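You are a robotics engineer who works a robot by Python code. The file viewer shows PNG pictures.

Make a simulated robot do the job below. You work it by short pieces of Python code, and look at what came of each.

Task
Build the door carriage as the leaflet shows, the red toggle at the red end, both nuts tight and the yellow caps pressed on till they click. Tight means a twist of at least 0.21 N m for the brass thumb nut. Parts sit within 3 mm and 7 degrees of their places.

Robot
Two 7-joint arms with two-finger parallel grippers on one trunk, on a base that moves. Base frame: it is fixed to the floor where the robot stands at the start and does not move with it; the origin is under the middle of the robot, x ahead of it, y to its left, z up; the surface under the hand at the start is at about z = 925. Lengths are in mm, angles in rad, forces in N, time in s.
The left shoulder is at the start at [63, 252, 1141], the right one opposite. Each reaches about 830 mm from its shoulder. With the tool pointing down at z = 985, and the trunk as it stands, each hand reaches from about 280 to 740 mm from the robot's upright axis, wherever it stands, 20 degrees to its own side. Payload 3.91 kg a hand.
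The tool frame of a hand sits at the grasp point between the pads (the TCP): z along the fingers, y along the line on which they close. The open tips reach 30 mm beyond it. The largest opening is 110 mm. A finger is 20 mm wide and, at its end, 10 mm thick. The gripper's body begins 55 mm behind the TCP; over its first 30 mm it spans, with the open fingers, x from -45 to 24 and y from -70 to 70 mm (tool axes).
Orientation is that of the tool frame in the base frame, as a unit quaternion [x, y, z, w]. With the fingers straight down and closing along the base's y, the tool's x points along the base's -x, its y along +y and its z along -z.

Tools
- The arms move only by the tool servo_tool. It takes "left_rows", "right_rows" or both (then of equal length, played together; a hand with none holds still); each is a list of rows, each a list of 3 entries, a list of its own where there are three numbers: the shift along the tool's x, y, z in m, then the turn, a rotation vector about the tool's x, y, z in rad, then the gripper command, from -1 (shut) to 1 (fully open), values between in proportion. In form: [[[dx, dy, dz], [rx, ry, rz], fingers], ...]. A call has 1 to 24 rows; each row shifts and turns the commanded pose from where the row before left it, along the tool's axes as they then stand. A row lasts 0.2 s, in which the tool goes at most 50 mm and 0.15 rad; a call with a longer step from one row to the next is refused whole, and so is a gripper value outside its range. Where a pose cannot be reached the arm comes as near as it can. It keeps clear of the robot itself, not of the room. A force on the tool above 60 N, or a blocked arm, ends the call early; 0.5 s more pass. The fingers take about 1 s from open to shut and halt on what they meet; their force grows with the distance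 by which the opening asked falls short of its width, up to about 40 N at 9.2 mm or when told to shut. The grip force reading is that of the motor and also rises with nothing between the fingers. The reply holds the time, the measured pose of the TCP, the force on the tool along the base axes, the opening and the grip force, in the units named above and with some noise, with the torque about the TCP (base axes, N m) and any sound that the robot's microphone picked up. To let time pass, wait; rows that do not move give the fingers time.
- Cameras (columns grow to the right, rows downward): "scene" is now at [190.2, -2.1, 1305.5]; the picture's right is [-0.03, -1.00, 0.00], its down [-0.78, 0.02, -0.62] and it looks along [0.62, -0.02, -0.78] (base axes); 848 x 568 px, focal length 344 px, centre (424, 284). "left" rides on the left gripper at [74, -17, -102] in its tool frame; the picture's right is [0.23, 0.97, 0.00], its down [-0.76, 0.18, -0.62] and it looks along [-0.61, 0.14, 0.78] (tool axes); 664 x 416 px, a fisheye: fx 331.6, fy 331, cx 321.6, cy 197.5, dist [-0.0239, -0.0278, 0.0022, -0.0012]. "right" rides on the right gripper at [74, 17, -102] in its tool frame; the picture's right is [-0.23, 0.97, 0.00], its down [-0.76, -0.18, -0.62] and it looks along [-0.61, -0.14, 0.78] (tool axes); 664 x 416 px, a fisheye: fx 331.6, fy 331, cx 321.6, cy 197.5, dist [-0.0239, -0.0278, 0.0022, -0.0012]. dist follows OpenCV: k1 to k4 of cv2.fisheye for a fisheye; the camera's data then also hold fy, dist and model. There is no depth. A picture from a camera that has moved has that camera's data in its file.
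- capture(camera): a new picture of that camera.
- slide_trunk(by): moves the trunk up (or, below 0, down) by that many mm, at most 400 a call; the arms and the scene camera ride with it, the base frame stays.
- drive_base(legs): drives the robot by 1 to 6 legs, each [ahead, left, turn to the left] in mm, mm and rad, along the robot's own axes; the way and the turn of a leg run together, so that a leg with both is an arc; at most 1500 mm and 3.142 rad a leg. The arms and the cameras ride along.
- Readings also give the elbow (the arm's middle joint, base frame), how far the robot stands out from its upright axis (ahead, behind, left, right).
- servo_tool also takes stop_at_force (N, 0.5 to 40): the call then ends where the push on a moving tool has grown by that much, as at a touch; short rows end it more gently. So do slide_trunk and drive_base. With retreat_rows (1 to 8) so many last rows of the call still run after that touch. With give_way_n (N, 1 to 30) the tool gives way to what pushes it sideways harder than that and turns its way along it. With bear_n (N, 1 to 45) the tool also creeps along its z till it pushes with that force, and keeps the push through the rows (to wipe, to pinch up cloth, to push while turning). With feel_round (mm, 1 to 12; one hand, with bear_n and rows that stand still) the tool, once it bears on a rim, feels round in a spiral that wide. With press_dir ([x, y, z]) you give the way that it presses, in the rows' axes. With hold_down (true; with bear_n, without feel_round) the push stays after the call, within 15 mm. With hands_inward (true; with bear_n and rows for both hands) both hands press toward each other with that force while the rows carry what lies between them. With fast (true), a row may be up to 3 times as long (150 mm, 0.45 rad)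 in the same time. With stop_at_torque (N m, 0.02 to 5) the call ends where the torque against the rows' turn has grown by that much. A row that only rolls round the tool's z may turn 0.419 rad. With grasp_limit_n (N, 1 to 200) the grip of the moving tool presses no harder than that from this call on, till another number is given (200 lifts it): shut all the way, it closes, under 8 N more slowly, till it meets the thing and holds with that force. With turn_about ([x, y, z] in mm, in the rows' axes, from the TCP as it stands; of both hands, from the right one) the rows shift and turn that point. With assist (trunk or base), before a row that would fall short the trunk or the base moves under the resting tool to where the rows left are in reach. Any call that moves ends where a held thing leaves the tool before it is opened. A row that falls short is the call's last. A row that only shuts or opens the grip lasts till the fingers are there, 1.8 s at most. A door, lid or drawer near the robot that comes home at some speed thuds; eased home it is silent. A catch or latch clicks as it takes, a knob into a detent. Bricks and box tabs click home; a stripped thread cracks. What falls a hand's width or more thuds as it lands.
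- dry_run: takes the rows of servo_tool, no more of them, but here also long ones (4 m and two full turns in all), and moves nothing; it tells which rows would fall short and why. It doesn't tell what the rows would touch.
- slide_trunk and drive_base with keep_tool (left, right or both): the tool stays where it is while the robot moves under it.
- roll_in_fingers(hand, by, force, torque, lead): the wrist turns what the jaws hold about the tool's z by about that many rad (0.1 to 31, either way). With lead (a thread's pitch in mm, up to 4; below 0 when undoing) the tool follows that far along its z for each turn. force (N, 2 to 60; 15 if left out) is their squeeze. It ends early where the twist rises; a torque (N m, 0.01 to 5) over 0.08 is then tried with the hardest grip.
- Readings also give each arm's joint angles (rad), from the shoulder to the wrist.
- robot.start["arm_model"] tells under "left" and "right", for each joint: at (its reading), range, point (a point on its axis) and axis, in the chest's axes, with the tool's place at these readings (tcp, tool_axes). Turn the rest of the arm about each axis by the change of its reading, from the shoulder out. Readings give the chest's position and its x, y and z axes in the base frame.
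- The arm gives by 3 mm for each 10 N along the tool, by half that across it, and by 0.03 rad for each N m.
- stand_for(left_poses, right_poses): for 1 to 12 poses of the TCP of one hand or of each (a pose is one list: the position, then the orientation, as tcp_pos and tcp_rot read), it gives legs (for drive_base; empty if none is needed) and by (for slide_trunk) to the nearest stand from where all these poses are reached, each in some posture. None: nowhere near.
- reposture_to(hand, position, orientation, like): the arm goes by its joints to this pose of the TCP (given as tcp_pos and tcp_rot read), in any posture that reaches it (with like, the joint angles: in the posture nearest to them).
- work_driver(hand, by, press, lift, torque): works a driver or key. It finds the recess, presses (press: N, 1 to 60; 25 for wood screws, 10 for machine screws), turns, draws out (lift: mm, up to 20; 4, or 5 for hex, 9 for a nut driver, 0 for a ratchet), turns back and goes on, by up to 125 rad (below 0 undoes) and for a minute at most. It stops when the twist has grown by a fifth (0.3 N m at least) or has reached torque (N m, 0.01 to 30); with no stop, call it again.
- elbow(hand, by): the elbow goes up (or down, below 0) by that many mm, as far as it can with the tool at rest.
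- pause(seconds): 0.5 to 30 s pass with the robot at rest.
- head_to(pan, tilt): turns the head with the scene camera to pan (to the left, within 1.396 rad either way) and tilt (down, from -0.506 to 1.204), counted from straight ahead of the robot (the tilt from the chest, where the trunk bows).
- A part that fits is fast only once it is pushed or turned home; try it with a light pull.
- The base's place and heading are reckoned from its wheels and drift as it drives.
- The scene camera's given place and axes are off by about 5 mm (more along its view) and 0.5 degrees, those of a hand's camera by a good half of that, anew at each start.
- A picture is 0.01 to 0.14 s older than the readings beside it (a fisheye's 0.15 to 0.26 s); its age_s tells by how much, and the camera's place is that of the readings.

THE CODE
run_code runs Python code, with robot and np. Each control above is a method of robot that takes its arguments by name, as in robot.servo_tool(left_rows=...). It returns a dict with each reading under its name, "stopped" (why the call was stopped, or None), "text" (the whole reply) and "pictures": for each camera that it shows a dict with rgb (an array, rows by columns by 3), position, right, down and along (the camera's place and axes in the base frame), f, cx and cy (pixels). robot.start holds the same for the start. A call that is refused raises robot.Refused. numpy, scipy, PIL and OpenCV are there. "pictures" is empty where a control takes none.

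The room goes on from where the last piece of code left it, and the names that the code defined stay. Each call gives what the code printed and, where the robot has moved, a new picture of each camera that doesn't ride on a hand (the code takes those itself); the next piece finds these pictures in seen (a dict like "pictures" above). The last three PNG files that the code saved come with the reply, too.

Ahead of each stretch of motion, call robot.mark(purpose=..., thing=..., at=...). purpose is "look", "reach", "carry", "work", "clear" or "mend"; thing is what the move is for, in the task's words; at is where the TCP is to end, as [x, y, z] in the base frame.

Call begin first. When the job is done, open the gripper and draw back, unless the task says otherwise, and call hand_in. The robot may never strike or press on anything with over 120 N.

Request:
begin()

```text
The code runs in /workdir/runs/start0.
time_s: 0.0
left_tcp_pos: [388.5, 192.3, 1205.8]
left_tcp_rot: [-0.002, 1.0, -0.001, 0.0]
left_force: [-0.5, 0.0, 0.6]
left_moment: [0.01, -0.01, 0.0]
left_width: 110.2
left_grip_force: 0.1
left_joint angles: [2.419, 0.726, -1.218, 1.916, 2.096, -2.011, 1.367]
left_elbow: [306.3, 453.0, 1250.5]
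right_tcp_pos: [415.9, -115.9, 1170.9]
right_tcp_rot: [0.001, 1.0, 0.001, -0.001]
right_force: [0.3, -0.4, -0.4]
right_moment: [0.0, -0.01, 0.04]
right_width: 109.8
right_grip_force: 0.1
right_joint angles: [2.311, 0.511, -1.223, 1.831, -1.183, 1.957, -1.698]
right_elbow: [349.0, -388.6, 1232.3]
trunk travel left (down, up): [-404.0, 110.0]
robot x, y, heading: [2.0, 1.6, -0.005]
stands out: [464.0, 289.0, 525.0, 460.0]
chest position: [44.1, 0.6, 1149.6]
chest axes: [[0.8956, 0.0, -0.4448], [0.0, 1.0, 0.0], [0.4448, 0.0, 0.8956]]
head pan, tilt: [-0.026, 0.897]
at 0 s; pictures: scene
```

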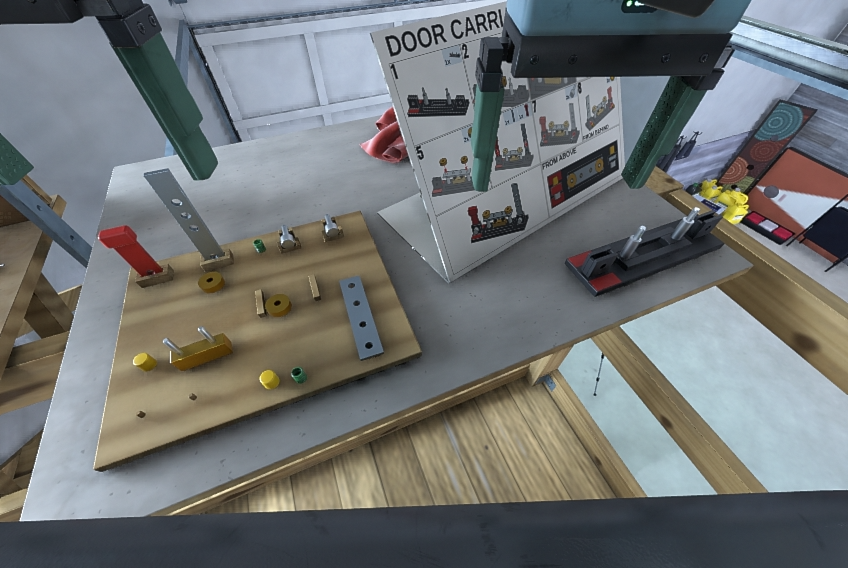

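```python
from PIL import Image
import json
def save(p,name,scale=1,crop=None):
    im=Image.fromarray(p['rgb'])
    if crop: im=im.crop(crop)
    if scale!=1: im=im.resize((int(im.width*scale),int(im.height*scale)),Image.LANCZOS)
    im.save(name)
print(robot.start.keys())
print(robot.start['arm_model'])
P={}
for c in ['scene','left','right']:
    r=robot.capture(camera=c); P[c]=r['pictures'][c]
    print({k:v for k,v in P[c].items() if k!='rgb'})
save(P['left'],'l.png',1.5);save(P['right'],'r.png',1.5);save(P['scene'],'s.png',4,(360,0,660,290))
```

```text
dict_keys(['stopped', 'text', 'time_s', 'left_tcp_pos', 'left_tcp_rot', 'left_force', 'left_moment', 'left_width', 'left_grip_force', 'left_joint angles', 'left_elbow', 'right_tcp_pos', 'right_tcp_rot', 'right_force', 'right_moment', 'right_width', 'right_grip_force', 'right_joint angles', 'right_elbow', 'trunk travel left (down, up)', 'robot x, y, heading', 'stands out', 'chest position', 'chest axes', 'head pan, tilt', 'pictures', 'arm_model'])
{'left': {'at': [2.4185, 0.72606, -1.21824, 1.9169, 2.09597, -2.0101, 1.36589], 'range': [[-1.15192, 2.96706], [-0.40143, 2.56563], [-2.56563, 2.56563], [0.03491, 2.51327], [-2.86234, 2.86234], [-2.00713, 2.00713], [-3.00197, 3.00197]], 'point': [[20.0, 182.0, 0.0], [20.0, 252.0, 0.0], [69.4, 318.3, 56.0], [189.3, 451.9, 207.5], [202.5, 376.5, 276.0], [197.6, 191.5, 372.9], [222.1, 191.4, 323.7]], 'axis': [[0.0, -1.0, 0.0], [-0.7498, 0.0, 0.6617], [-0.4948, -0.6639, -0.5607], [0.8553, -0.2582, -0.4492], [0.0235, 0.8854, -0.4642], [-0.8766, -0.205, -0.4354], [-0.445, 0.001, 0.8955]], 'slides': [False, False, False, False, False, False, False], 'tcp': [282.1, 191.3, 202.8], 'tool_axes': [[-0.8955, -0.0015, -0.445], [-0.001, 1.0, -0.0015], [0.445, -0.001, -0.8955]]}, 'right':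 {'at': [2.31082, 0.51138, -1.22278, 1.83085, -1.18421, 1.95617, -1.6989], 'range': [[-1.15192, 2.96706], [-0.40143, 2.56563], [-2.56563, 2.56563], [0.03491, 2.51327], [-2.86234, 2.86234], [-2.00713, 2.00713], [-3.00197, 3.00197]], 'point': [[20.0, -182.0, 0.0], [20.0, -252.0, 0.0], [84.3, -300.9, 58.7], [237.6, -390.3, 212.6], [251.3, -307.9, 272.5], [238.8, -116.1, 354.4], [263.3, -116.0, 305.1]], 'axis': [[0.0, -1.0, 0.0], [0.6743, 0.0, -0.7384], [0.6439, -0.4894, 0.588], [-0.7572, -0.2974, 0.5816], [-0.0595, 0.918, 0.3921], [-0.888, 0.1307, -0.4409], [0.4449, 0.0018, -0.8956]], 'slides': [False, False, False, False, False, False, False], 'tcp': [323.4, -115.8, 184.2], 'tool_axes': [[-0.8956, 0.0031, -0.4449], [0.0019, 1.0, 0.003], [0.4449, 0.0018, -0.8956]]}}
{'position': array([ 190.2,   -2.1, 1305.5]), 'right': array([-0.027 , -0.9996,  0.    ]), 'down': array([-0.7813,  0.0211, -0.6238]), 'along': array([ 0.6235, -0.0168, -0.7816]), 'f': 343.9, 'cx': 424.0, 'cy': 284.0, 'age_s': 0.047}
{'position': array([ 314.2,  173.8, 1306.6]), 'right': array([-0.2287,  0.9735, -0.0012]), 'down': array([0.7601, 0.1794, 0.6244]), 'along': array([ 0.6081,  0.142 , -0.781 ]), 'f': 331.6, 'cx': 321.6, 'cy': 197.5, 'fy': 331.0, 'dist': array([-0.0239, -0.0278,  0.0022, -0.0012]), 'model': 'fisheye', 'age_s': 0.204}
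{'position': array([ 342.5, -100.4, 1273. ]), 'right': array([0.2297, 0.9732, 0.0016]), 'down': array([ 0.7616, -0.1807,  0.6222]), 'along': array([ 0.6059, -0.1417, -0.7828]), 'f': 331.6, 'cx': 321.6, 'cy': 197.5, 'fy': 331.0, 'dist': array([-0.0239, -0.0278,  0.0022, -0.0012]), 'model': 'fisheye', 'age_s': 0.2}
at 0 s; pictures: l.png, r.png, s.png
```

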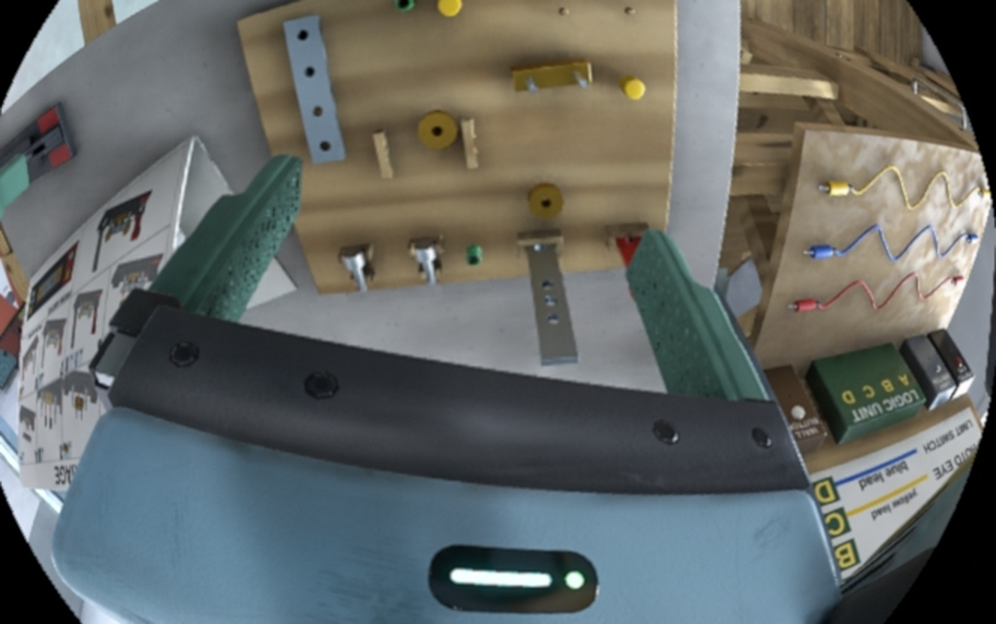

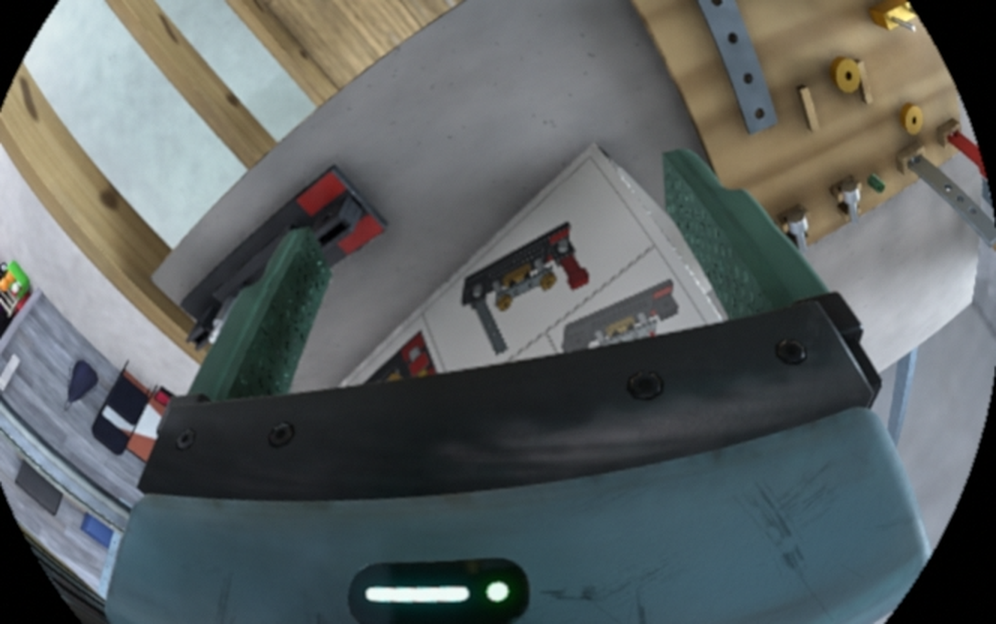

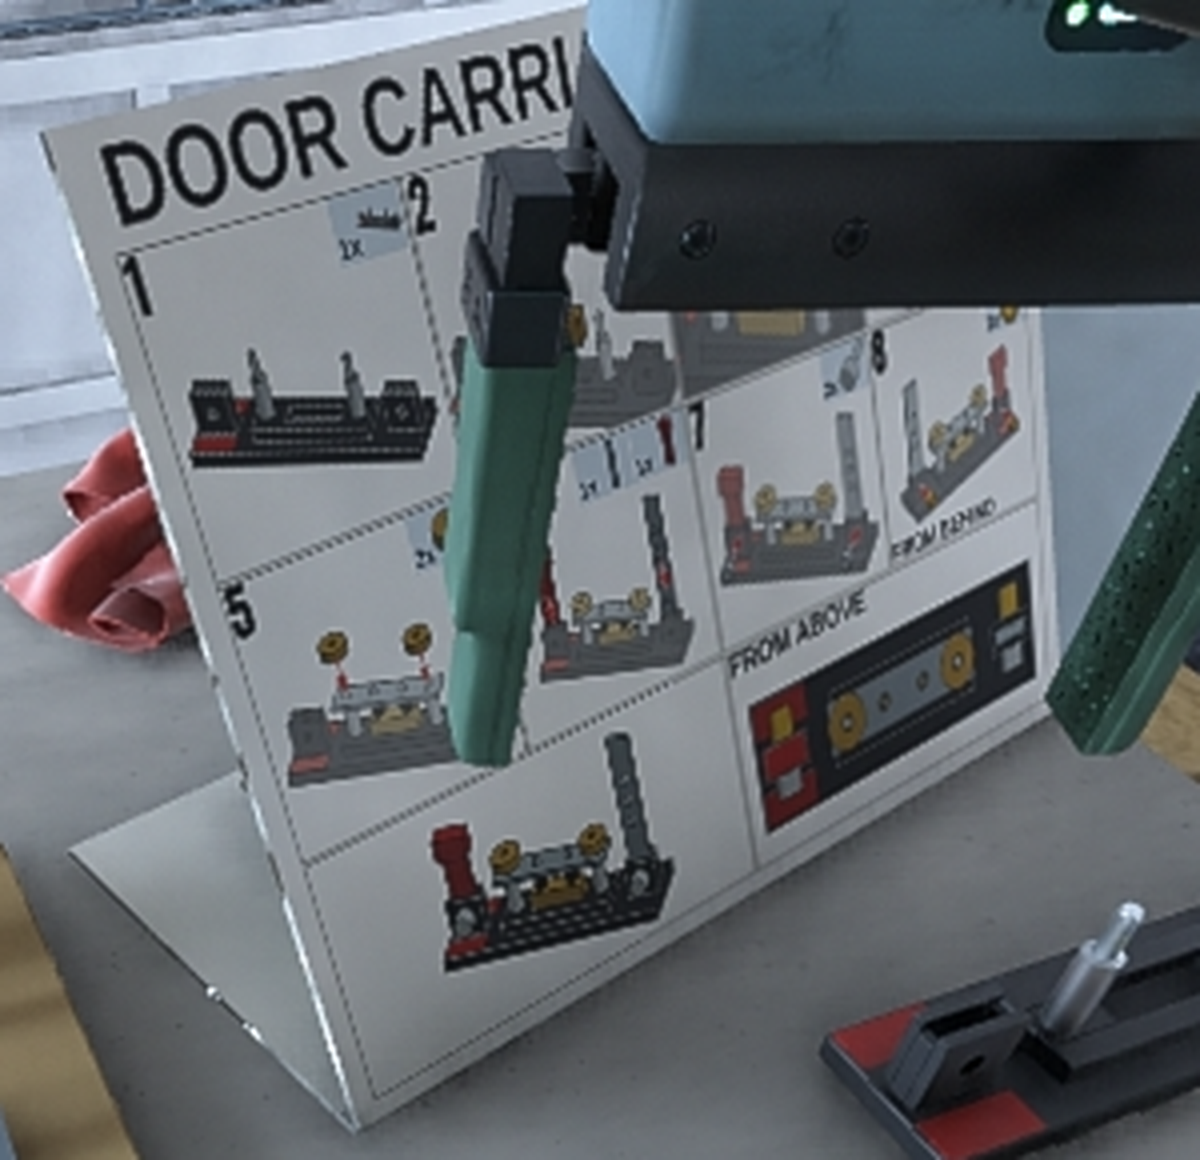

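```python
import cv2
from scipy.spatial.transform import Rotation as Rot
np.set_printoptions(precision=3,suppress=True,linewidth=150)
def ray(p,u,v):
    if p.get('model')=='fisheye':
        K=np.array([[p['f'],0,p['cx']],[0,p['fy'],p['cy']],[0,0,1]])
        x,y=cv2.fisheye.undistortPoints(np.array([[[u,v]]],float),K,np.array(p['dist']))[0,0]
    else:
        x=(u-p['cx'])/p['f'];y=(v-p['cy'])/p['f']
    d=x*p['right']+y*p['down']+p['along']
    return np.array(p['position'],float),d/np.linalg.norm(d)
def onz(p,u,v,z):
    o,d=ray(p,u,v); return o+d*(z-o[2])/d[2]
def proj(p,X):
    X=np.atleast_2d(np.array(X,float))-p['position']
    c=np.stack([X@p['right'],X@p['down'],X@p['along']],-1)
    if p.get('model')=='fisheye':
        r=np.hypot(c[:,0],c[:,1]);th=np.arctan2(r,c[:,2]);k=p['dist']
        td=th*(1+k[0]*th**2+k[1]*th**4+k[2]*th**6+k[3]*th**8)
        s=td/np.maximum(r,1e-9)
        return np.stack([p['cx']+p['f']*c[:,0]*s,p['cy']+p['fy']*c[:,1]*s],-1)
    return np.stack([p['cx']+p['f']*c[:,0]/c[:,2],p['cy']+p['f']*c[:,1]/c[:,2]],-1)
def tri(obs):
    A=np.zeros((3,3));b=np.zeros(3);rs=[]
    for p,u,v in obs:
        o,d=ray(p,u,v);M=np.eye(3)-np.outer(d,d);A+=M;b+=M@o;rs.append((o,M))
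    X=np.linalg.solve(A,b)
    return X,[round(float(np.linalg.norm(M@(X-o))),1) for o,M in rs]
s=P['scene']
for n,uv in dict(tray_fl=(95,470),tray_fr=(421,354),tray_br=(361,211),base_fl=(596,296),base_bl=(566,262),base_fr=(724,246),leaf_l=(449,282),leaf_r=(623,178),leafback=(378,212),tab_fr=(752,267),tab_f=(160,512),tab_bl=(114,167)).items():
    print(n,onz(s,*uv,925))
save(s,'a.png',4,(80,150,440,480));save(s,'b.png',6,(550,180,760,310))
```

```text
tray_fl [267.308 321.245 925.   ]
tray_fr [384.813  -3.685 925.   ]
tray_br [655.751  92.758 925.   ]
base_fl [ 466.201 -246.498  925.   ]
base_bl [ 529.986 -223.156  925.   ]
base_fr [ 556.608 -477.88   925.   ]
leaf_l [496.411 -45.917 925.   ]
leaf_r [ 738.162 -390.607  925.   ]
leafback [652.346  63.648 925.   ]
tab_fr [ 512.723 -494.335  925.   ]
tab_f [230.39  241.305 925.   ]
tab_bl [800.771 584.037 925.   ]
at 0 s; pictures: a.png, b.png
```

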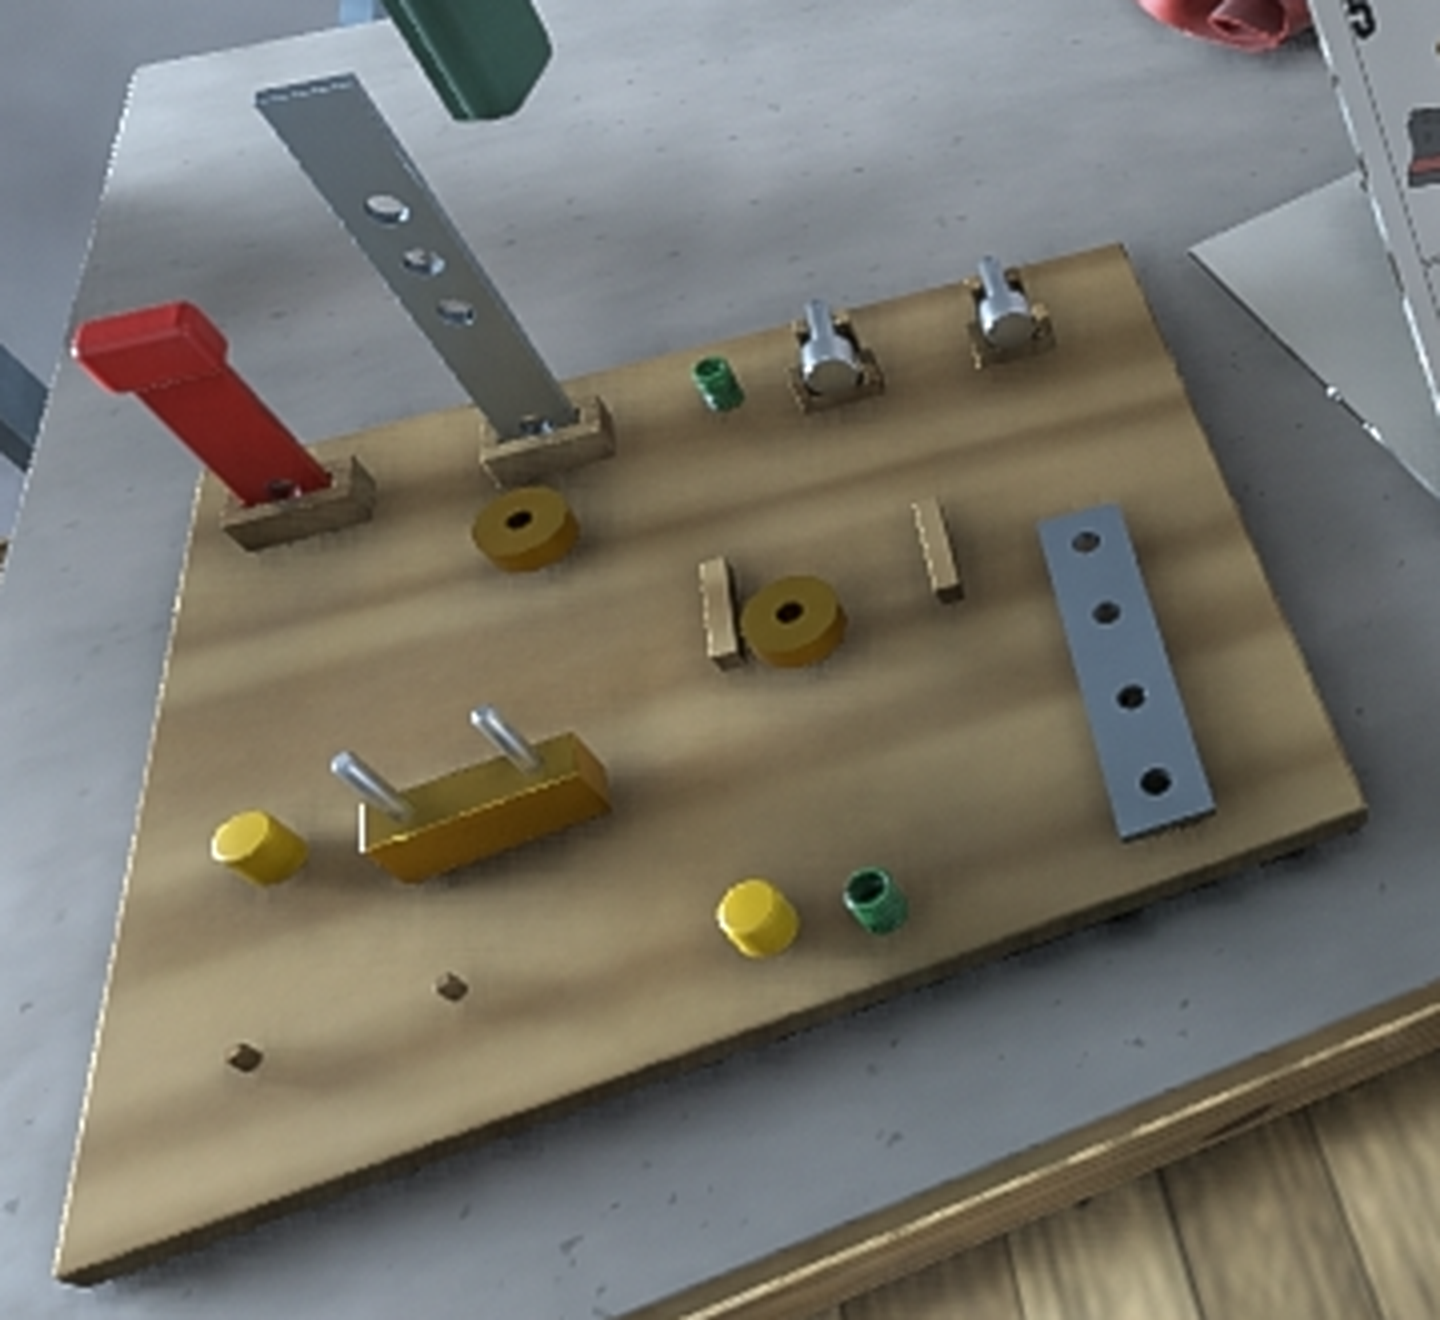

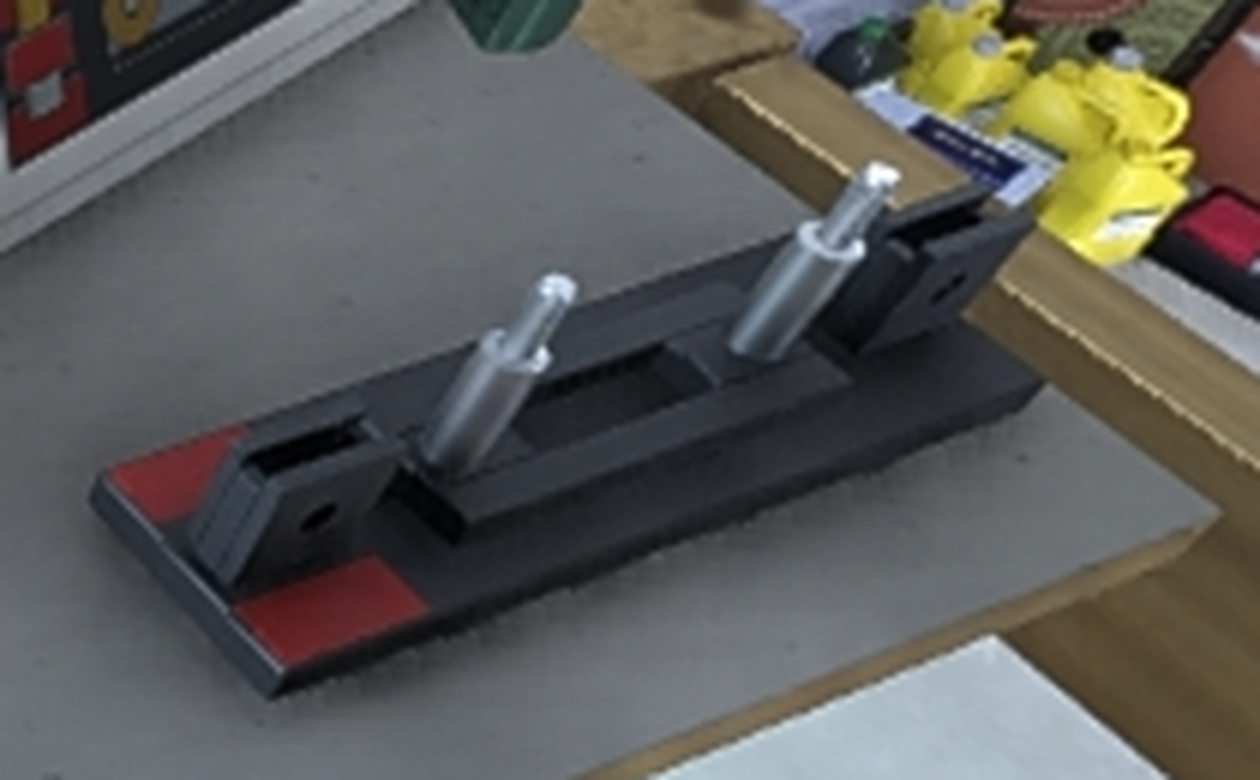

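```python
th=0.36
U=np.array([np.cos(th),np.sin(th),0]);V=np.array([-np.sin(th),np.cos(th),0]);Z=np.array([0,0,1.])
def uvz(X): X=np.array(X,float);return np.array([X@U,X@V,X[2]])
for n,uv,z in [('floor1',(530,385),0),('floor2',(600,495),0),('toe1',(556,372),100),('toe2',(665,492),100),('mid1',(597,336),500),('mid2',(705,492),500),('mid3',(621,328),500),('mid4',(765,490),500),('top1',(700,290),900),('top2',(848,415),900),('top3',(660,170),950),('top4',(848,285),950)]:
    print(n,uvz(onz(s,*uv,z)))
save(s,'a.png',3,(480,130,848,520))
```

```text
floor1 [ 513.816 -656.437    0.   ]
floor2 [ 110.431 -661.312    0.   ]
toe1 [ 494.32  -728.976  100.   ]
toe2 [  47.627 -803.247  100.   ]
mid1 [ 433.21  -672.775  500.   ]
mid2 [  60.133 -634.467  500.   ]
mid3 [ 428.638 -749.793  500.   ]
mid4 [  16.79  -750.086  500.   ]
top1 [ 311.379 -567.039  900.   ]
top2 [ 112.259 -572.131  900.   ]
top3 [ 522.709 -668.02   950.   ]
top4 [ 227.276 -693.465  950.   ]
at 0 s; pictures: a.png
```

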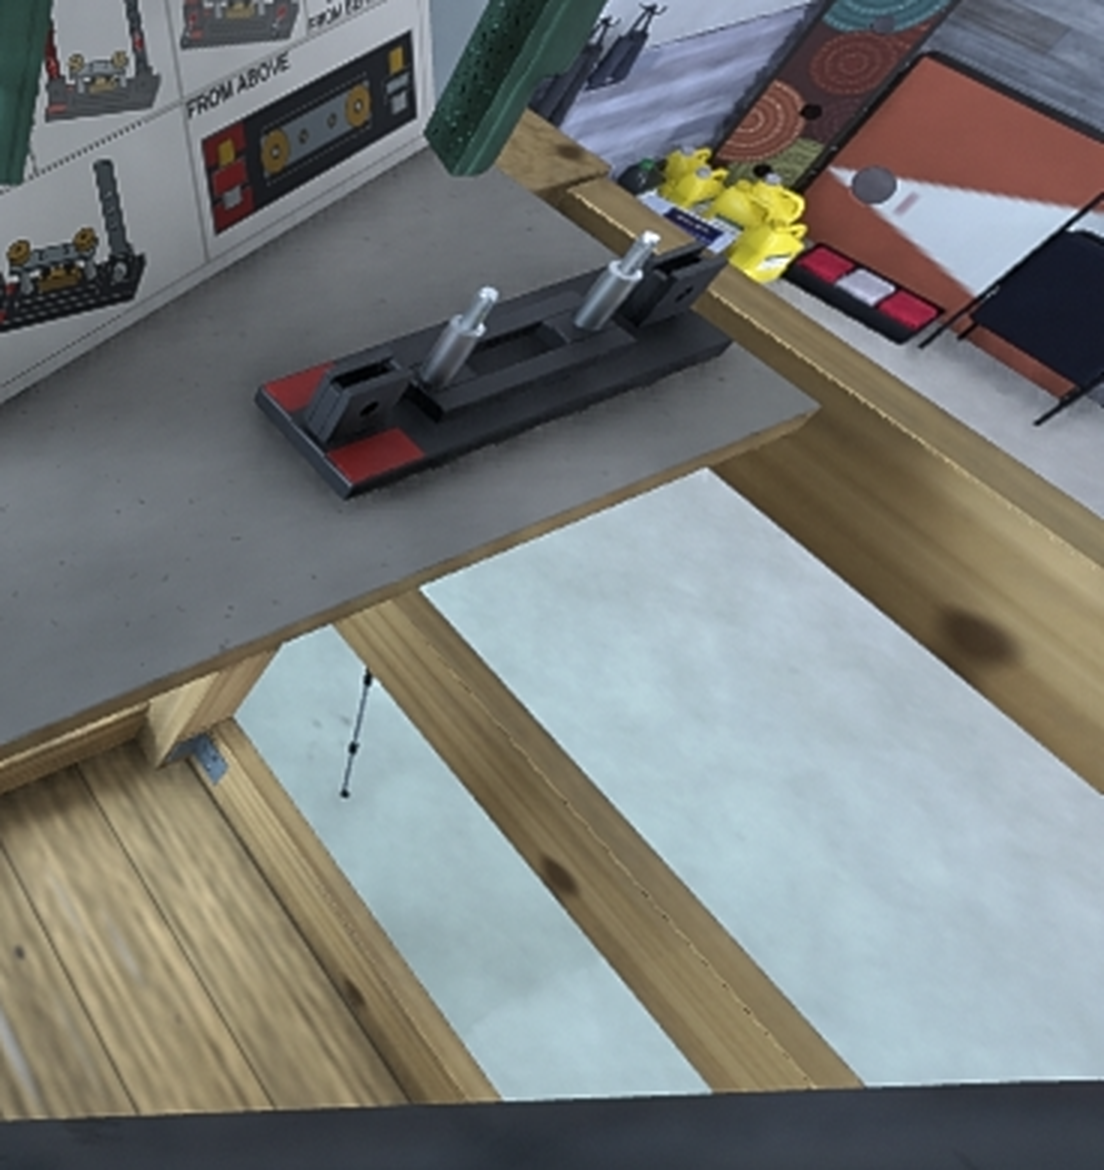

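```python
l=P['left'];rr=P['right']
def T3(n,obs):
    X,e=tri(obs);print(n,X,uvz(X),e);return X
T3('leaf foot',[(s,449,282),(l,130,91.3),(rr,396.7,95.3)])
T3('leaf top',[(s,371,33),(l,14.7,325)])
T3('leaf back',[(s,378,212),(l,197,192)])
T3('tray fr',[(s,421,352),(l,158,13.5)])
T3('tray br',[(s,360,211),(l,213,195.5)])
T3('nut1',[(s,277,302.6),(l,291,87)])
T3('nut2',[(s,209.3,279.5),(l,363.7,135)])
T3('cap2',[(s,140.5,359),(l,423,59.5)])
T3('platehole',[(s,351,285),(l,216,97.3),(rr,505.5,75)])
T3('armtop',[(s,156,171),(l,373,241)])
T3('base bl',[(s,566,261),(rr,257.5,152)])
T3('base fl',[(s,596,294),(rr,222.5,111)])
save(l,'a.png',4,(150,0,480,260))
```

```text
leaf foot [486.569 -46.593 934.258] [ 438.965 -215.012  934.258] [2.6, 0.3, 3.0]
leaf top [ 471.225   26.912 1250.333] [ 450.499 -140.813 1250.333] [20.7, 20.7]
leaf back [628.562  60.469 944.127] [ 609.571 -164.833  944.127] [0.4, 0.4]
tray fr [376.782  -3.547 945.304] [ 351.379 -136.05   945.304] [0.2, 0.2]
tray br [621.899  87.531 952.502] [ 612.868 -137.159  952.502] [0.2, 0.2]
nut1 [438.104 169.232 965.541] [469.636   4.051 965.541] [0.7, 0.7]
nut2 [475.241 262.09  968.24 ] [537.104  77.874 968.24 ] [1.4, 1.4]
cap2 [369.822 300.451 962.031] [451.956 150.912 962.031] [2.1, 2.1]
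platehole [472.868  83.521 949.331] [471.978 -88.412 949.331] [3.4, 0.8, 3.4]
armtop [ 514.486  269.107 1098.473] [ 576.305   70.617 1098.473] [0.5, 0.5]
base bl [ 516.592 -216.216  941.013] [ 407.309 -384.338  941.013] [2.1, 2.1]
base fl [ 453.101 -235.407  946.663] [ 341.127 -379.933  946.663] [1.8, 1.8]
at 0 s; pictures: a.png
```

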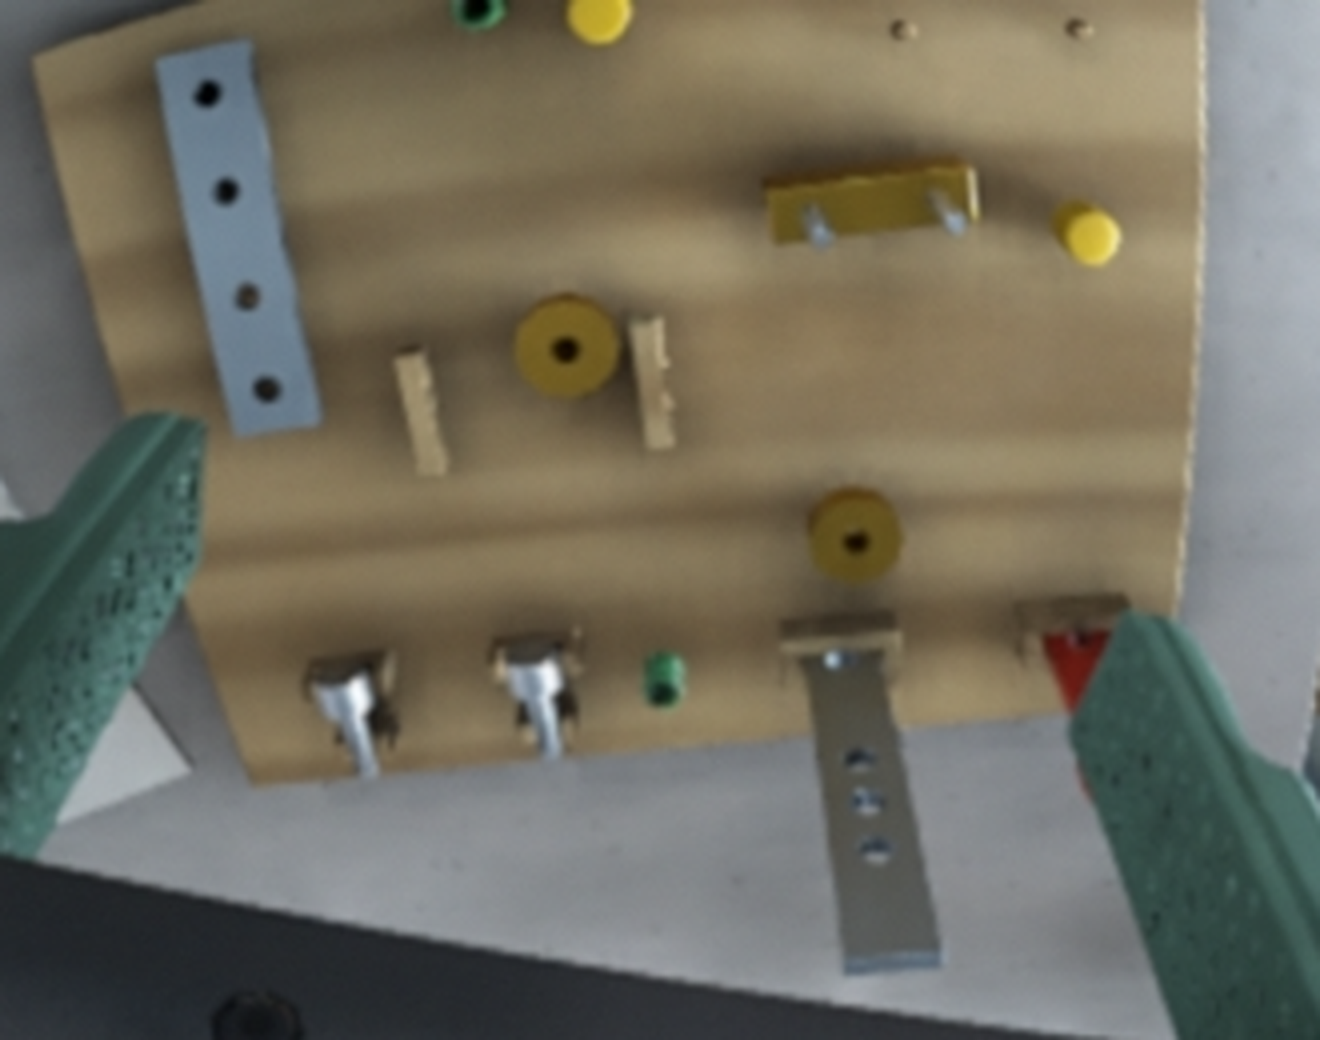

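```python
def W(u,v,z): return u*U+v*V+z*Z
def onplane(p,u,v,X0,n):
    o,d=ray(p,u,v);return o+d*((X0-o)@n)/(d@n)
f0=onz(s,449,282,935);f1=onz(s,623,178,935);e=(f1-f0)/np.linalg.norm(f1-f0)
top=onplane(s,371,33,f0,e);print(uvz(f0),uvz(f1),uvz(top),np.linalg.norm(f1-f0),np.linalg.norm(top-f0))
from scipy.optimize import least_squares
AM=robot.start['arm_model']
def fk(h,q,pts=False):
    m=AM[h];R=np.eye(3);t=np.zeros(3);ps=[]
    for i in range(7):
        a=np.array(m['axis'][i]);p=np.array(m['point'][i]);ps.append(R@p+t)
        Ri=Rot.from_rotvec(a/np.linalg.norm(a)*(q[i]-m['at'][i])).as_matrix()
        t=R@(p-Ri@p)+t;R=R@Ri
    out=(R@np.array(m['tcp'])+t,R@np.array(m['tool_axes']).T)
    return out+(ps,) if pts else out
st=robot.start
C0=np.array(st['chest position']);CR0=np.array(st['chest axes']).T
p,R=fk('left',st['left_joint angles']);print(C0+CR0@p,CR0@R)
def ik(h,pos,R,q0,C=C0,CR=CR0):
    pc=CR.T@(pos-C);Rc=CR.T@R;rg=np.array(AM[h]['range']);q0=np.clip(q0,rg[:,0]+.021,rg[:,1]-.021)
    def f(q):
        p,Rq=fk(h,q);return np.r_[(p-pc),200*Rot.from_matrix(Rq@Rc.T).as_rotvec(),0.5*(q-q0)]
    r=least_squares(f,q0,bounds=(rg[:,0]+.02,rg[:,1]-.02),max_nfev=60)
    return r.x,np.linalg.norm(r.fun[:6])
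RD=np.diag([-1.,1,-1])
def Rz(a): return Rot.from_rotvec([0,0,a]).as_matrix()
def Rax(ax,a): return Rot.from_rotvec(np.array(ax)/np.linalg.norm(ax)*a).as_matrix()
def ori(yaw,tilt=0):
    # yaw (deg) from bench depth axis, tilt (deg): fingers point ahead
    return Rz(th+np.radians(yaw))@Rax([0,1,0],-np.radians(tilt))@RD
tests=dict(block=(W(450,100,985),ori(-90)),blockP=(W(375,-500,1000),ori(-90)),g1=(W(375,-25,985),ori(-90)),plate=(W(425,-95,980),ori(0)),nutR=(W(375,-550,1030),ori(-90)),nutL=(W(375,-455,1030),ori(-90)),
 tog=(W(575,160,1040),ori(-90)),arm=(W(575,70,1090),ori(-90)),armP=(W(375,-595,1140),ori(-90)),armP0=(W(375,-595,1140),ori(0)),pin=(W(575,-100,990),ori(0,40)),pinR=(W(335,-595,985),ori(0,40)),pinL=(W(335,-405,985),ori(0,40)),
 capR=(W(430,-595,985),ori(0,-35)),capL=(W(430,-405,985),ori(0,-35)),cap1=(W(360,0,970),ori(0,55)),cap2=(W(430,150,970),ori(0,55)))
for vv,hd in [(-270,0),(-270,0.18),(-300,0.36)]:
    Cb=W(0,vv,0)+Rz(hd)@C0;CRb=Rz(hd)@CR0;print(vv,hd)
    for n,(pp,R) in tests.items():
        q,er=ik('left',pp,R,np.array(st['left_joint angles']),Cb,CRb);print('  ',n,round(er,1),q)
```

```text
[ 441.288 -213.934  935.   ] [ 543.362 -610.975  935.   ] [ 585.294 -176.912 1191.119] 409.95153749246487 296.15116508742386
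[ 387.036  192.069 1206.086] [[-1.    -0.003  0.   ]
 [-0.003  1.    -0.001]
 [-0.    -0.001 -1.   ]]
-270 0
   block 0.0 [ 2.191  1.866 -1.579  2.209  1.62  -1.714 -0.864]
   blockP 0.0 [ 2.114 -0.001 -1.515  1.538  1.652 -1.629  0.332]
   g1 21.5 [ 2.482  1.644 -1.855  2.493  1.756 -1.711 -0.34 ]
   plate 0.0 [ 2.062  1.343 -1.488  2.423  1.66  -1.639  1.443]
   nutR 0.0 [ 2.176 -0.161 -1.499  1.274  1.694 -1.658  0.235]
   nutL 0.0 [ 2.138  0.124 -1.449  1.705  1.694 -1.69   0.384]
   tog 0.0 [ 2.183  1.575 -1.454  1.61   1.581 -1.839 -1.175]
   arm 0.0 [ 2.233  1.419 -1.377  1.703  1.658 -1.956 -0.907]
   armP 1.3 [ 2.47  -0.381 -1.568  0.79   1.976 -1.734 -0.005]
   armP0 1.3 [ 2.47  -0.381 -1.569  0.79   1.977 -1.733  1.566]
   pin 0.0 [ 2.004  1.303 -1.559  2.328  0.865 -1.447  1.432]
   pinR 18.1 [ 2.002 -0.381 -1.571  1.431  0.93  -1.888  2.048]
   pinL 0.0 [ 2.16  -0.019 -1.682  2.158  1.2   -1.973  2.474]
   capR 20.8 [ 2.036 -0.381 -1.569  0.403  2.135 -1.743  1.216]
   capL 0.0 [ 1.951  0.304 -1.451  1.417  2.093 -1.699  1.532]
   cap1 126.0 [ 1.165  2.219 -1.919  2.493  1.601  0.672 -0.185]
   cap2 9.7 [ 2.114  2.545 -1.853  2.493  0.908 -0.591  0.558]
-270 0.18
   block 0.0 [ 2.096  1.537 -1.525  2.105  1.629 -1.664 -0.821]
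   blockP 0.0 [ 2.137 -0.231 -1.532  1.327  1.667 -1.61   0.17 ]
   g1 0.0 [ 2.052  1.347 -1.453  2.462  1.681 -1.654 -0.271]
   plate 0.0 [ 2.031  1.047 -1.467  2.267  1.637 -1.65   1.403]
   nutR 5.8 [ 2.25  -0.381 -1.57   1.07   1.786 -1.577  0.064]
   nutL 0.0 [ 2.163 -0.094 -1.469  1.513  1.697 -1.667  0.229]
   tog 0.0 [ 2.163  1.263 -1.472  1.474  1.589 -1.797 -1.175]
   arm 0.0 [ 2.211  1.113 -1.398  1.55   1.647 -1.906 -0.934]
   armP 45.5 [ 2.514 -0.381 -1.57   0.974  2.03  -1.515 -0.012]
   armP0 45.5 [ 2.514 -0.381 -1.57   0.973  2.03  -1.515  1.559]
   pin 0.0 [ 2.008  1.008 -1.56   2.168  0.87  -1.423  1.393]
   pinR 61.9 [ 2.008 -0.381 -1.571  1.533  0.901 -1.693  1.978]
   pinL 0.0 [ 2.19  -0.162 -1.688  2.037  1.155 -1.874  2.334]
   capR 64.2 [ 2.041 -0.381 -1.57   0.664  2.143 -1.55   1.285]
   capL 0.0 [ 1.964  0.013 -1.459  1.143  2.064 -1.784  1.391]
   cap1 122.5 [ 2.33   2.105 -2.16   2.493  0.999 -0.566  0.552]
   cap2 5.0 [ 2.079  2.16  -1.861  2.493  0.658 -0.676  0.902]
-300 0.36
   block 0.0 [ 2.05   1.271 -1.488  1.922  1.611 -1.663 -0.918]
   blockP 0.0 [ 2.151 -0.357 -1.533  1.261  1.679 -1.6    0.052]
   g1 0.0 [ 2.018  1.146 -1.431  2.305  1.652 -1.669 -0.408]
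   plate 0.0 [ 2.031  0.864 -1.475  2.115  1.62  -1.653  1.253]
   nutR 31.3 [ 2.277 -0.381 -1.57   1.216  1.806 -1.458  0.026]
   nutL 0.0 [ 2.177 -0.216 -1.471  1.445  1.704 -1.656  0.103]
   tog 0.0 [ 2.171  0.959 -1.514  1.212  1.586 -1.758 -1.313]
   arm 0.0 [ 2.225  0.841 -1.451  1.31   1.63  -1.859 -1.085]
   armP 67.6 [ 2.572 -0.381 -1.57   1.118  2.091 -1.377 -0.059]
   armP0 67.5 [ 2.572 -0.381 -1.57   1.118  2.091 -1.377  1.511]
   pin 0.0 [ 2.017  0.816 -1.568  2.01   0.895 -1.329  1.278]
   pinR 82.6 [ 1.991 -0.381 -1.571  1.649  0.865 -1.591  1.918]
   pinL 0.0 [ 2.197 -0.222 -1.68   2.034  1.106 -1.81   2.229]
   capR 91.6 [ 2.041 -0.381 -1.57   0.855  2.138 -1.449  1.294]
   capL 0.0 [ 1.976 -0.188 -1.471  0.955  2.037 -1.863  1.241]
   cap1 88.4 [ 2.619  1.663 -2.387  2.493  0.766 -0.814  1.019]
   cap2 0.0 [ 2.135  1.852 -1.89   2.373  0.669 -0.688  0.927]
at 0 s; pictures: none, as the robot has not moved
```

```python
S=dict(robot.start)
LOG=[]
def upd(r,show=None):
    global S
    S.update({k:v for k,v in r.items() if k!='pictures'})
    if show:
        for h in show:
            print(h,'uvz',uvz(S[h+'_tcp_pos']),'F',uvz(S[h+'_force']),'M',uvz(S[h+'_moment']),'w',S[h+'_width'],'g',S[h+'_grip_force'])
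        known=('time_s','left_','right_','trunk travel','robot x','stands out','chest ','head pan')
        ex=[x for x in r['text'].split('\n') if not x.startswith(known)]
        print('  t',S['time_s'],'stopped',r.get('stopped'),ex)
    return r
def pose(h): return np.array(S[h+'_tcp_pos'],float),Rot.from_quat(S[h+'_tcp_rot']).as_matrix()
G={'left':1.0,'right':1.0}
def gw(w): return float(np.clip(w/55.-1,-1,1))
def mkrows(p0,R0,ps,Rs,gs):
    rows=[]
    for p,R,g in zip(ps,Rs,gs):
        rows.append([[float(x) for x in R0.T@(p-p0)/1000],[float(x) for x in Rot.from_matrix(R0.T@R).as_rotvec()],float(g)]);p0,R0=p,R
    return rows
from scipy.ndimage import gaussian_filter1d
from scipy.spatial.transform import Slerp
def plan(h,wps,step=42,astep=0.135,blend=0.5,start=None,n=None):
    p0,R0=start or pose(h);Ps=[p0];Rs=[R0]
    for p,R in wps: Ps.append(np.array(p,float));Rs.append(Rs[-1] if R is None else R)
    d=[max(np.linalg.norm(Ps[i+1]-Ps[i])/step,Rot.from_matrix(Rs[i].T@Rs[i+1]).magnitude()/astep,1e-3) for i in range(len(Ps)-1)]
    c=np.r_[0,np.cumsum(d)];L=c[-1];N=600;t=np.linspace(0,L,N)
    pp=np.stack([np.interp(t,c,np.array(Ps)[:,k]) for k in range(3)],1)
    qq=Slerp(c,Rot.from_matrix(np.array(Rs)))(t).as_quat()
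    for i in range(1,N):
        if qq[i]@qq[i-1]<0: qq[i]*=-1
    A=np.c_[pp,qq]
    if len(wps)>1 and blend>0:
        E=np.r_[2*A[0]-A[:0:-1],A,2*A[-1]-A[-2::-1]]
        A=gaussian_filter1d(E,min(blend/L*N,N/4.5),axis=0)[N-1:2*N-1]
    k=n or 1
    while True:
        w=np.array([min(1,(i+1)/2.2,(k-i)/2.8) for i in range(k)])
        if w.sum()>=L or n: break
        k+=1
    ts=np.cumsum(w)/w.sum()*L
    B=np.stack([np.interp(ts,t,A[:,j]) for j in range(7)],1)
    return p0,R0,B[:,:3],Rot.from_quat(B[:,3:]).as_matrix()
def go(h,wps,width=None,gfrom=0.0,show=True,step=42,astep=0.135,blend=0.5,hold=0,**kw):
    p0,R0,ps,Rs=plan(h,wps,step,astep,blend);n=len(ps)
    g1=G[h] if width is None else gw(width)
    gs=[G[h] if i<gfrom*n else g1 for i in range(n)];gs[-1]=g1
    rows=mkrows(p0,R0,ps,Rs,gs)+[[[0,0,0],[0,0,0],g1]]*hold
    for i in range(0,len(rows),24):
        r=upd(robot.servo_tool(**{h+'_rows':rows[i:i+24]},**kw),[h] if show else None)
        G[h]=rows[i:i+24][-1][2]
        if r['stopped']: break
    p,R=pose(h)
    if show: print('  rows',len(rows),'err',uvz(p-ps[-1]),np.degrees(uvz(Rot.from_matrix(R@Rs[-1].T).as_rotvec())))
    return r
def mark(purpose,thing,at): robot.mark(purpose=purpose,thing=thing,at=[float(x) for x in at])
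PIC={}
def cap(c,name):
    r=upd(robot.capture(camera=c));p=dict(r['pictures'][c]);p['cam']=c;p['S']={k:v for k,v in S.items() if k not in('pictures','arm_model','text')};PIC[name]=p;return p
def dry(h,wps):
    p0,R0=pose(h);ps=[np.array(w[0],float) for w in wps];Rs=[w[1] for w in wps]
    r=robot.dry_run(**{h+'_rows':mkrows(p0,R0,ps,Rs,[G[h]]*len(ps))});return r['text']
for k in P: PIC[k[0]+'0']=dict(P[k],cam=k,S=dict(S))
tp=np.array([300,-370,1170.]);tR=ori(60)
print(dry('right',[(tp,tR)]))
```

```text
right hand would fall short: row 1 (row 1: joint 6, 7 at its end (1 is at the shoulder); short by 71.0 mm and 0.349 rad; another posture of the arm reaches the last pose; with assist the robot looks for a place from which the rows are in reach)
at 0 s; pictures: scene
```

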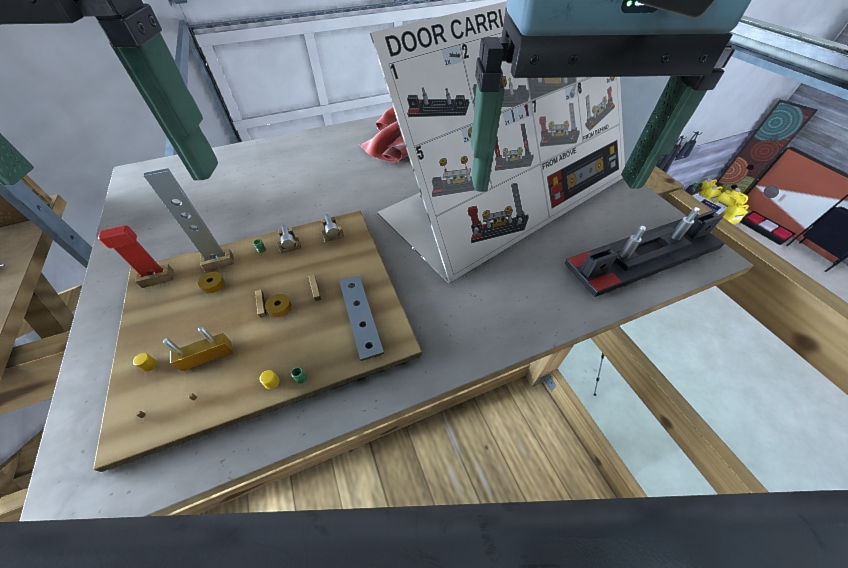

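```python
for tp,y,t in [([350,-380,1130],30,0),([350,-380,1130],50,0),([380,-380,1130],60,0),([400,-380,1120],70,0),([400,-400,1120],90,0),([400,-350,1120],60,25),([380,-350,1120],30,25)]:
    tp=np.array(tp,float);print(tp,y,t,ik('right',tp,ori(y,t),np.array(S['right_joint angles'])),dry('right',[(tp,ori(y,t))])[:150])
```

```text
[ 350. -380. 1130.] 30 0 (array([ 2.368,  1.34 , -1.317,  2.185, -1.168,  1.987, -2.982]), np.float64(27.996692241476534)) right hand would fall short: row 1 (row 1: joint 6, 7 at its end (1 is at the shoulder); short by 20.0 mm and 0.07 rad; another posture of the arm rea
[ 350. -380. 1130.] 50 0 (array([ 2.271,  1.277, -1.185,  2.286, -1.15 ,  1.987, -2.982]), np.float64(80.06442705612875)) right hand would fall short: row 1 (row 1: joint 6, 7 at its end (1 is at the shoulder); short by 63.0 mm and 0.279 rad; another posture of the arm re
[ 380. -380. 1130.] 60 0 (array([ 2.235,  1.195, -1.171,  2.268, -1.204,  1.987, -2.982]), np.float64(113.53008383243609)) right hand would fall short: row 1 (row 1: joint 6, 7 at its end (1 is at the shoulder); short by 84.0 mm and 0.436 rad; another posture of the arm re
[ 400. -380. 1120.] 70 0 (array([ 2.204,  1.135, -1.179,  2.294, -1.263,  1.987, -2.982]), np.float64(144.57879829740523)) right hand would fall short: row 1 (row 1: joint 6, 7 at its end (1 is at the shoulder); short by 100.0 mm and 0.593 rad; another posture of the arm r
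[ 400. -400. 1120.] 90 0 (array([ 2.292,  1.091, -1.269,  2.444, -1.276,  1.987, -2.982]), np.float64(206.26214459702805)) right hand would fall short: row 1 (row 1: joint 6, 7 at its end (1 is at the shoulder); short by 135.0 mm and 0.908 rad; another posture of the arm r
[ 400. -350. 1120.] 60 25 (array([ 1.487,  1.034, -0.246,  2.204, -1.21 ,  1.987, -2.982]), np.float64(105.80203124932136)) right hand would fall short: row 1 (row 1: joint 6, 7 at its end (1 is at the shoulder); short by 70.0 mm and 0.419 rad; another posture of the arm re
[ 380. -350. 1120.] 30 25 (array([ 1.288,  1.113, -0.047,  2.229, -1.347,  1.987, -2.982]), np.float64(21.05484383530191)) right hand would fall short: row 1 (row 1: joint 6, 7 at its end (1 is at the shoulder); short by 13.0 mm and 0.052 rad; another posture of the arm re
at 0 s; pictures: scene
```

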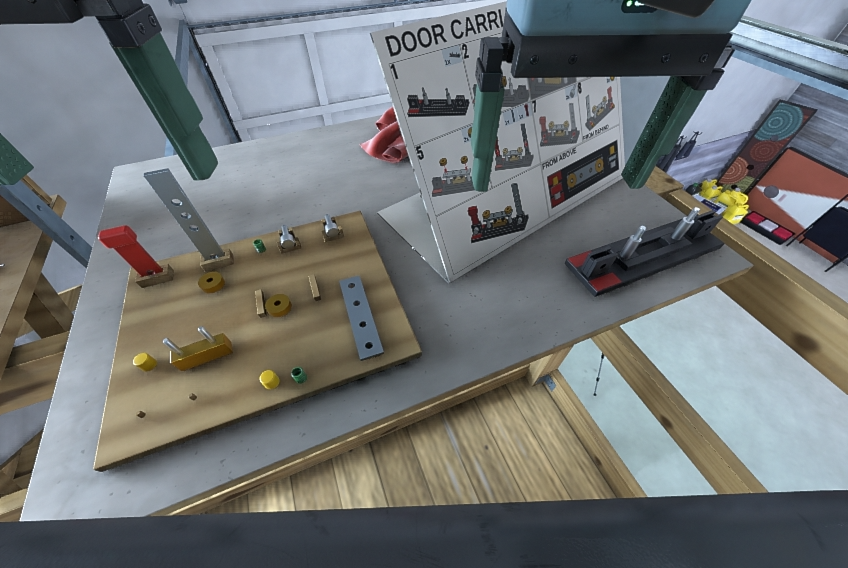

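```python
tp=np.array([330,-340,1130.]);tR=ori(-105)
t=dry('right',[(tp,tR)]);print(t)
if 'short' not in t:
    mark('look','leaflet',tp)
    go('right',[(tp,tR)])
    s1=cap('scene','s1');r1=cap('right','r1')
    save(r1,'r.png',1.5)
    def rect(p,O,ex,ey,w,h,k):
        xs,ys=np.meshgrid(np.arange(int(w*k))/k,np.arange(int(h*k))/k)
        X=O+xs.reshape(-1,1)*ex+ys.reshape(-1,1)*ey
        m=proj(p,X).reshape(xs.shape+(2,)).astype(np.float32)
        return cv2.remap(p['rgb'],m[...,0],m[...,1],cv2.INTER_CUBIC)
    Image.fromarray(rect(s1,top,e,(f0-top)/np.linalg.norm(f0-top),420,300,3.2)).save('a.png')
```

```text
every row is in reach
right uvz [ 189.633 -435.521 1128.8  ] F [ 0.304 -0.328  0.1  ] M [-0.009  0.004 -0.03 ] w 109.8 g 0.1
  t 3.0 stopped None ["right joints allow a turn about the tool's z of: [3.665, -2.269]"]
  rows 13 err [ 0.56  -1.066 -1.2  ] [-0.102 -0.052 -0.112]
at 3 s; pictures: scene, r.png, a.png
```

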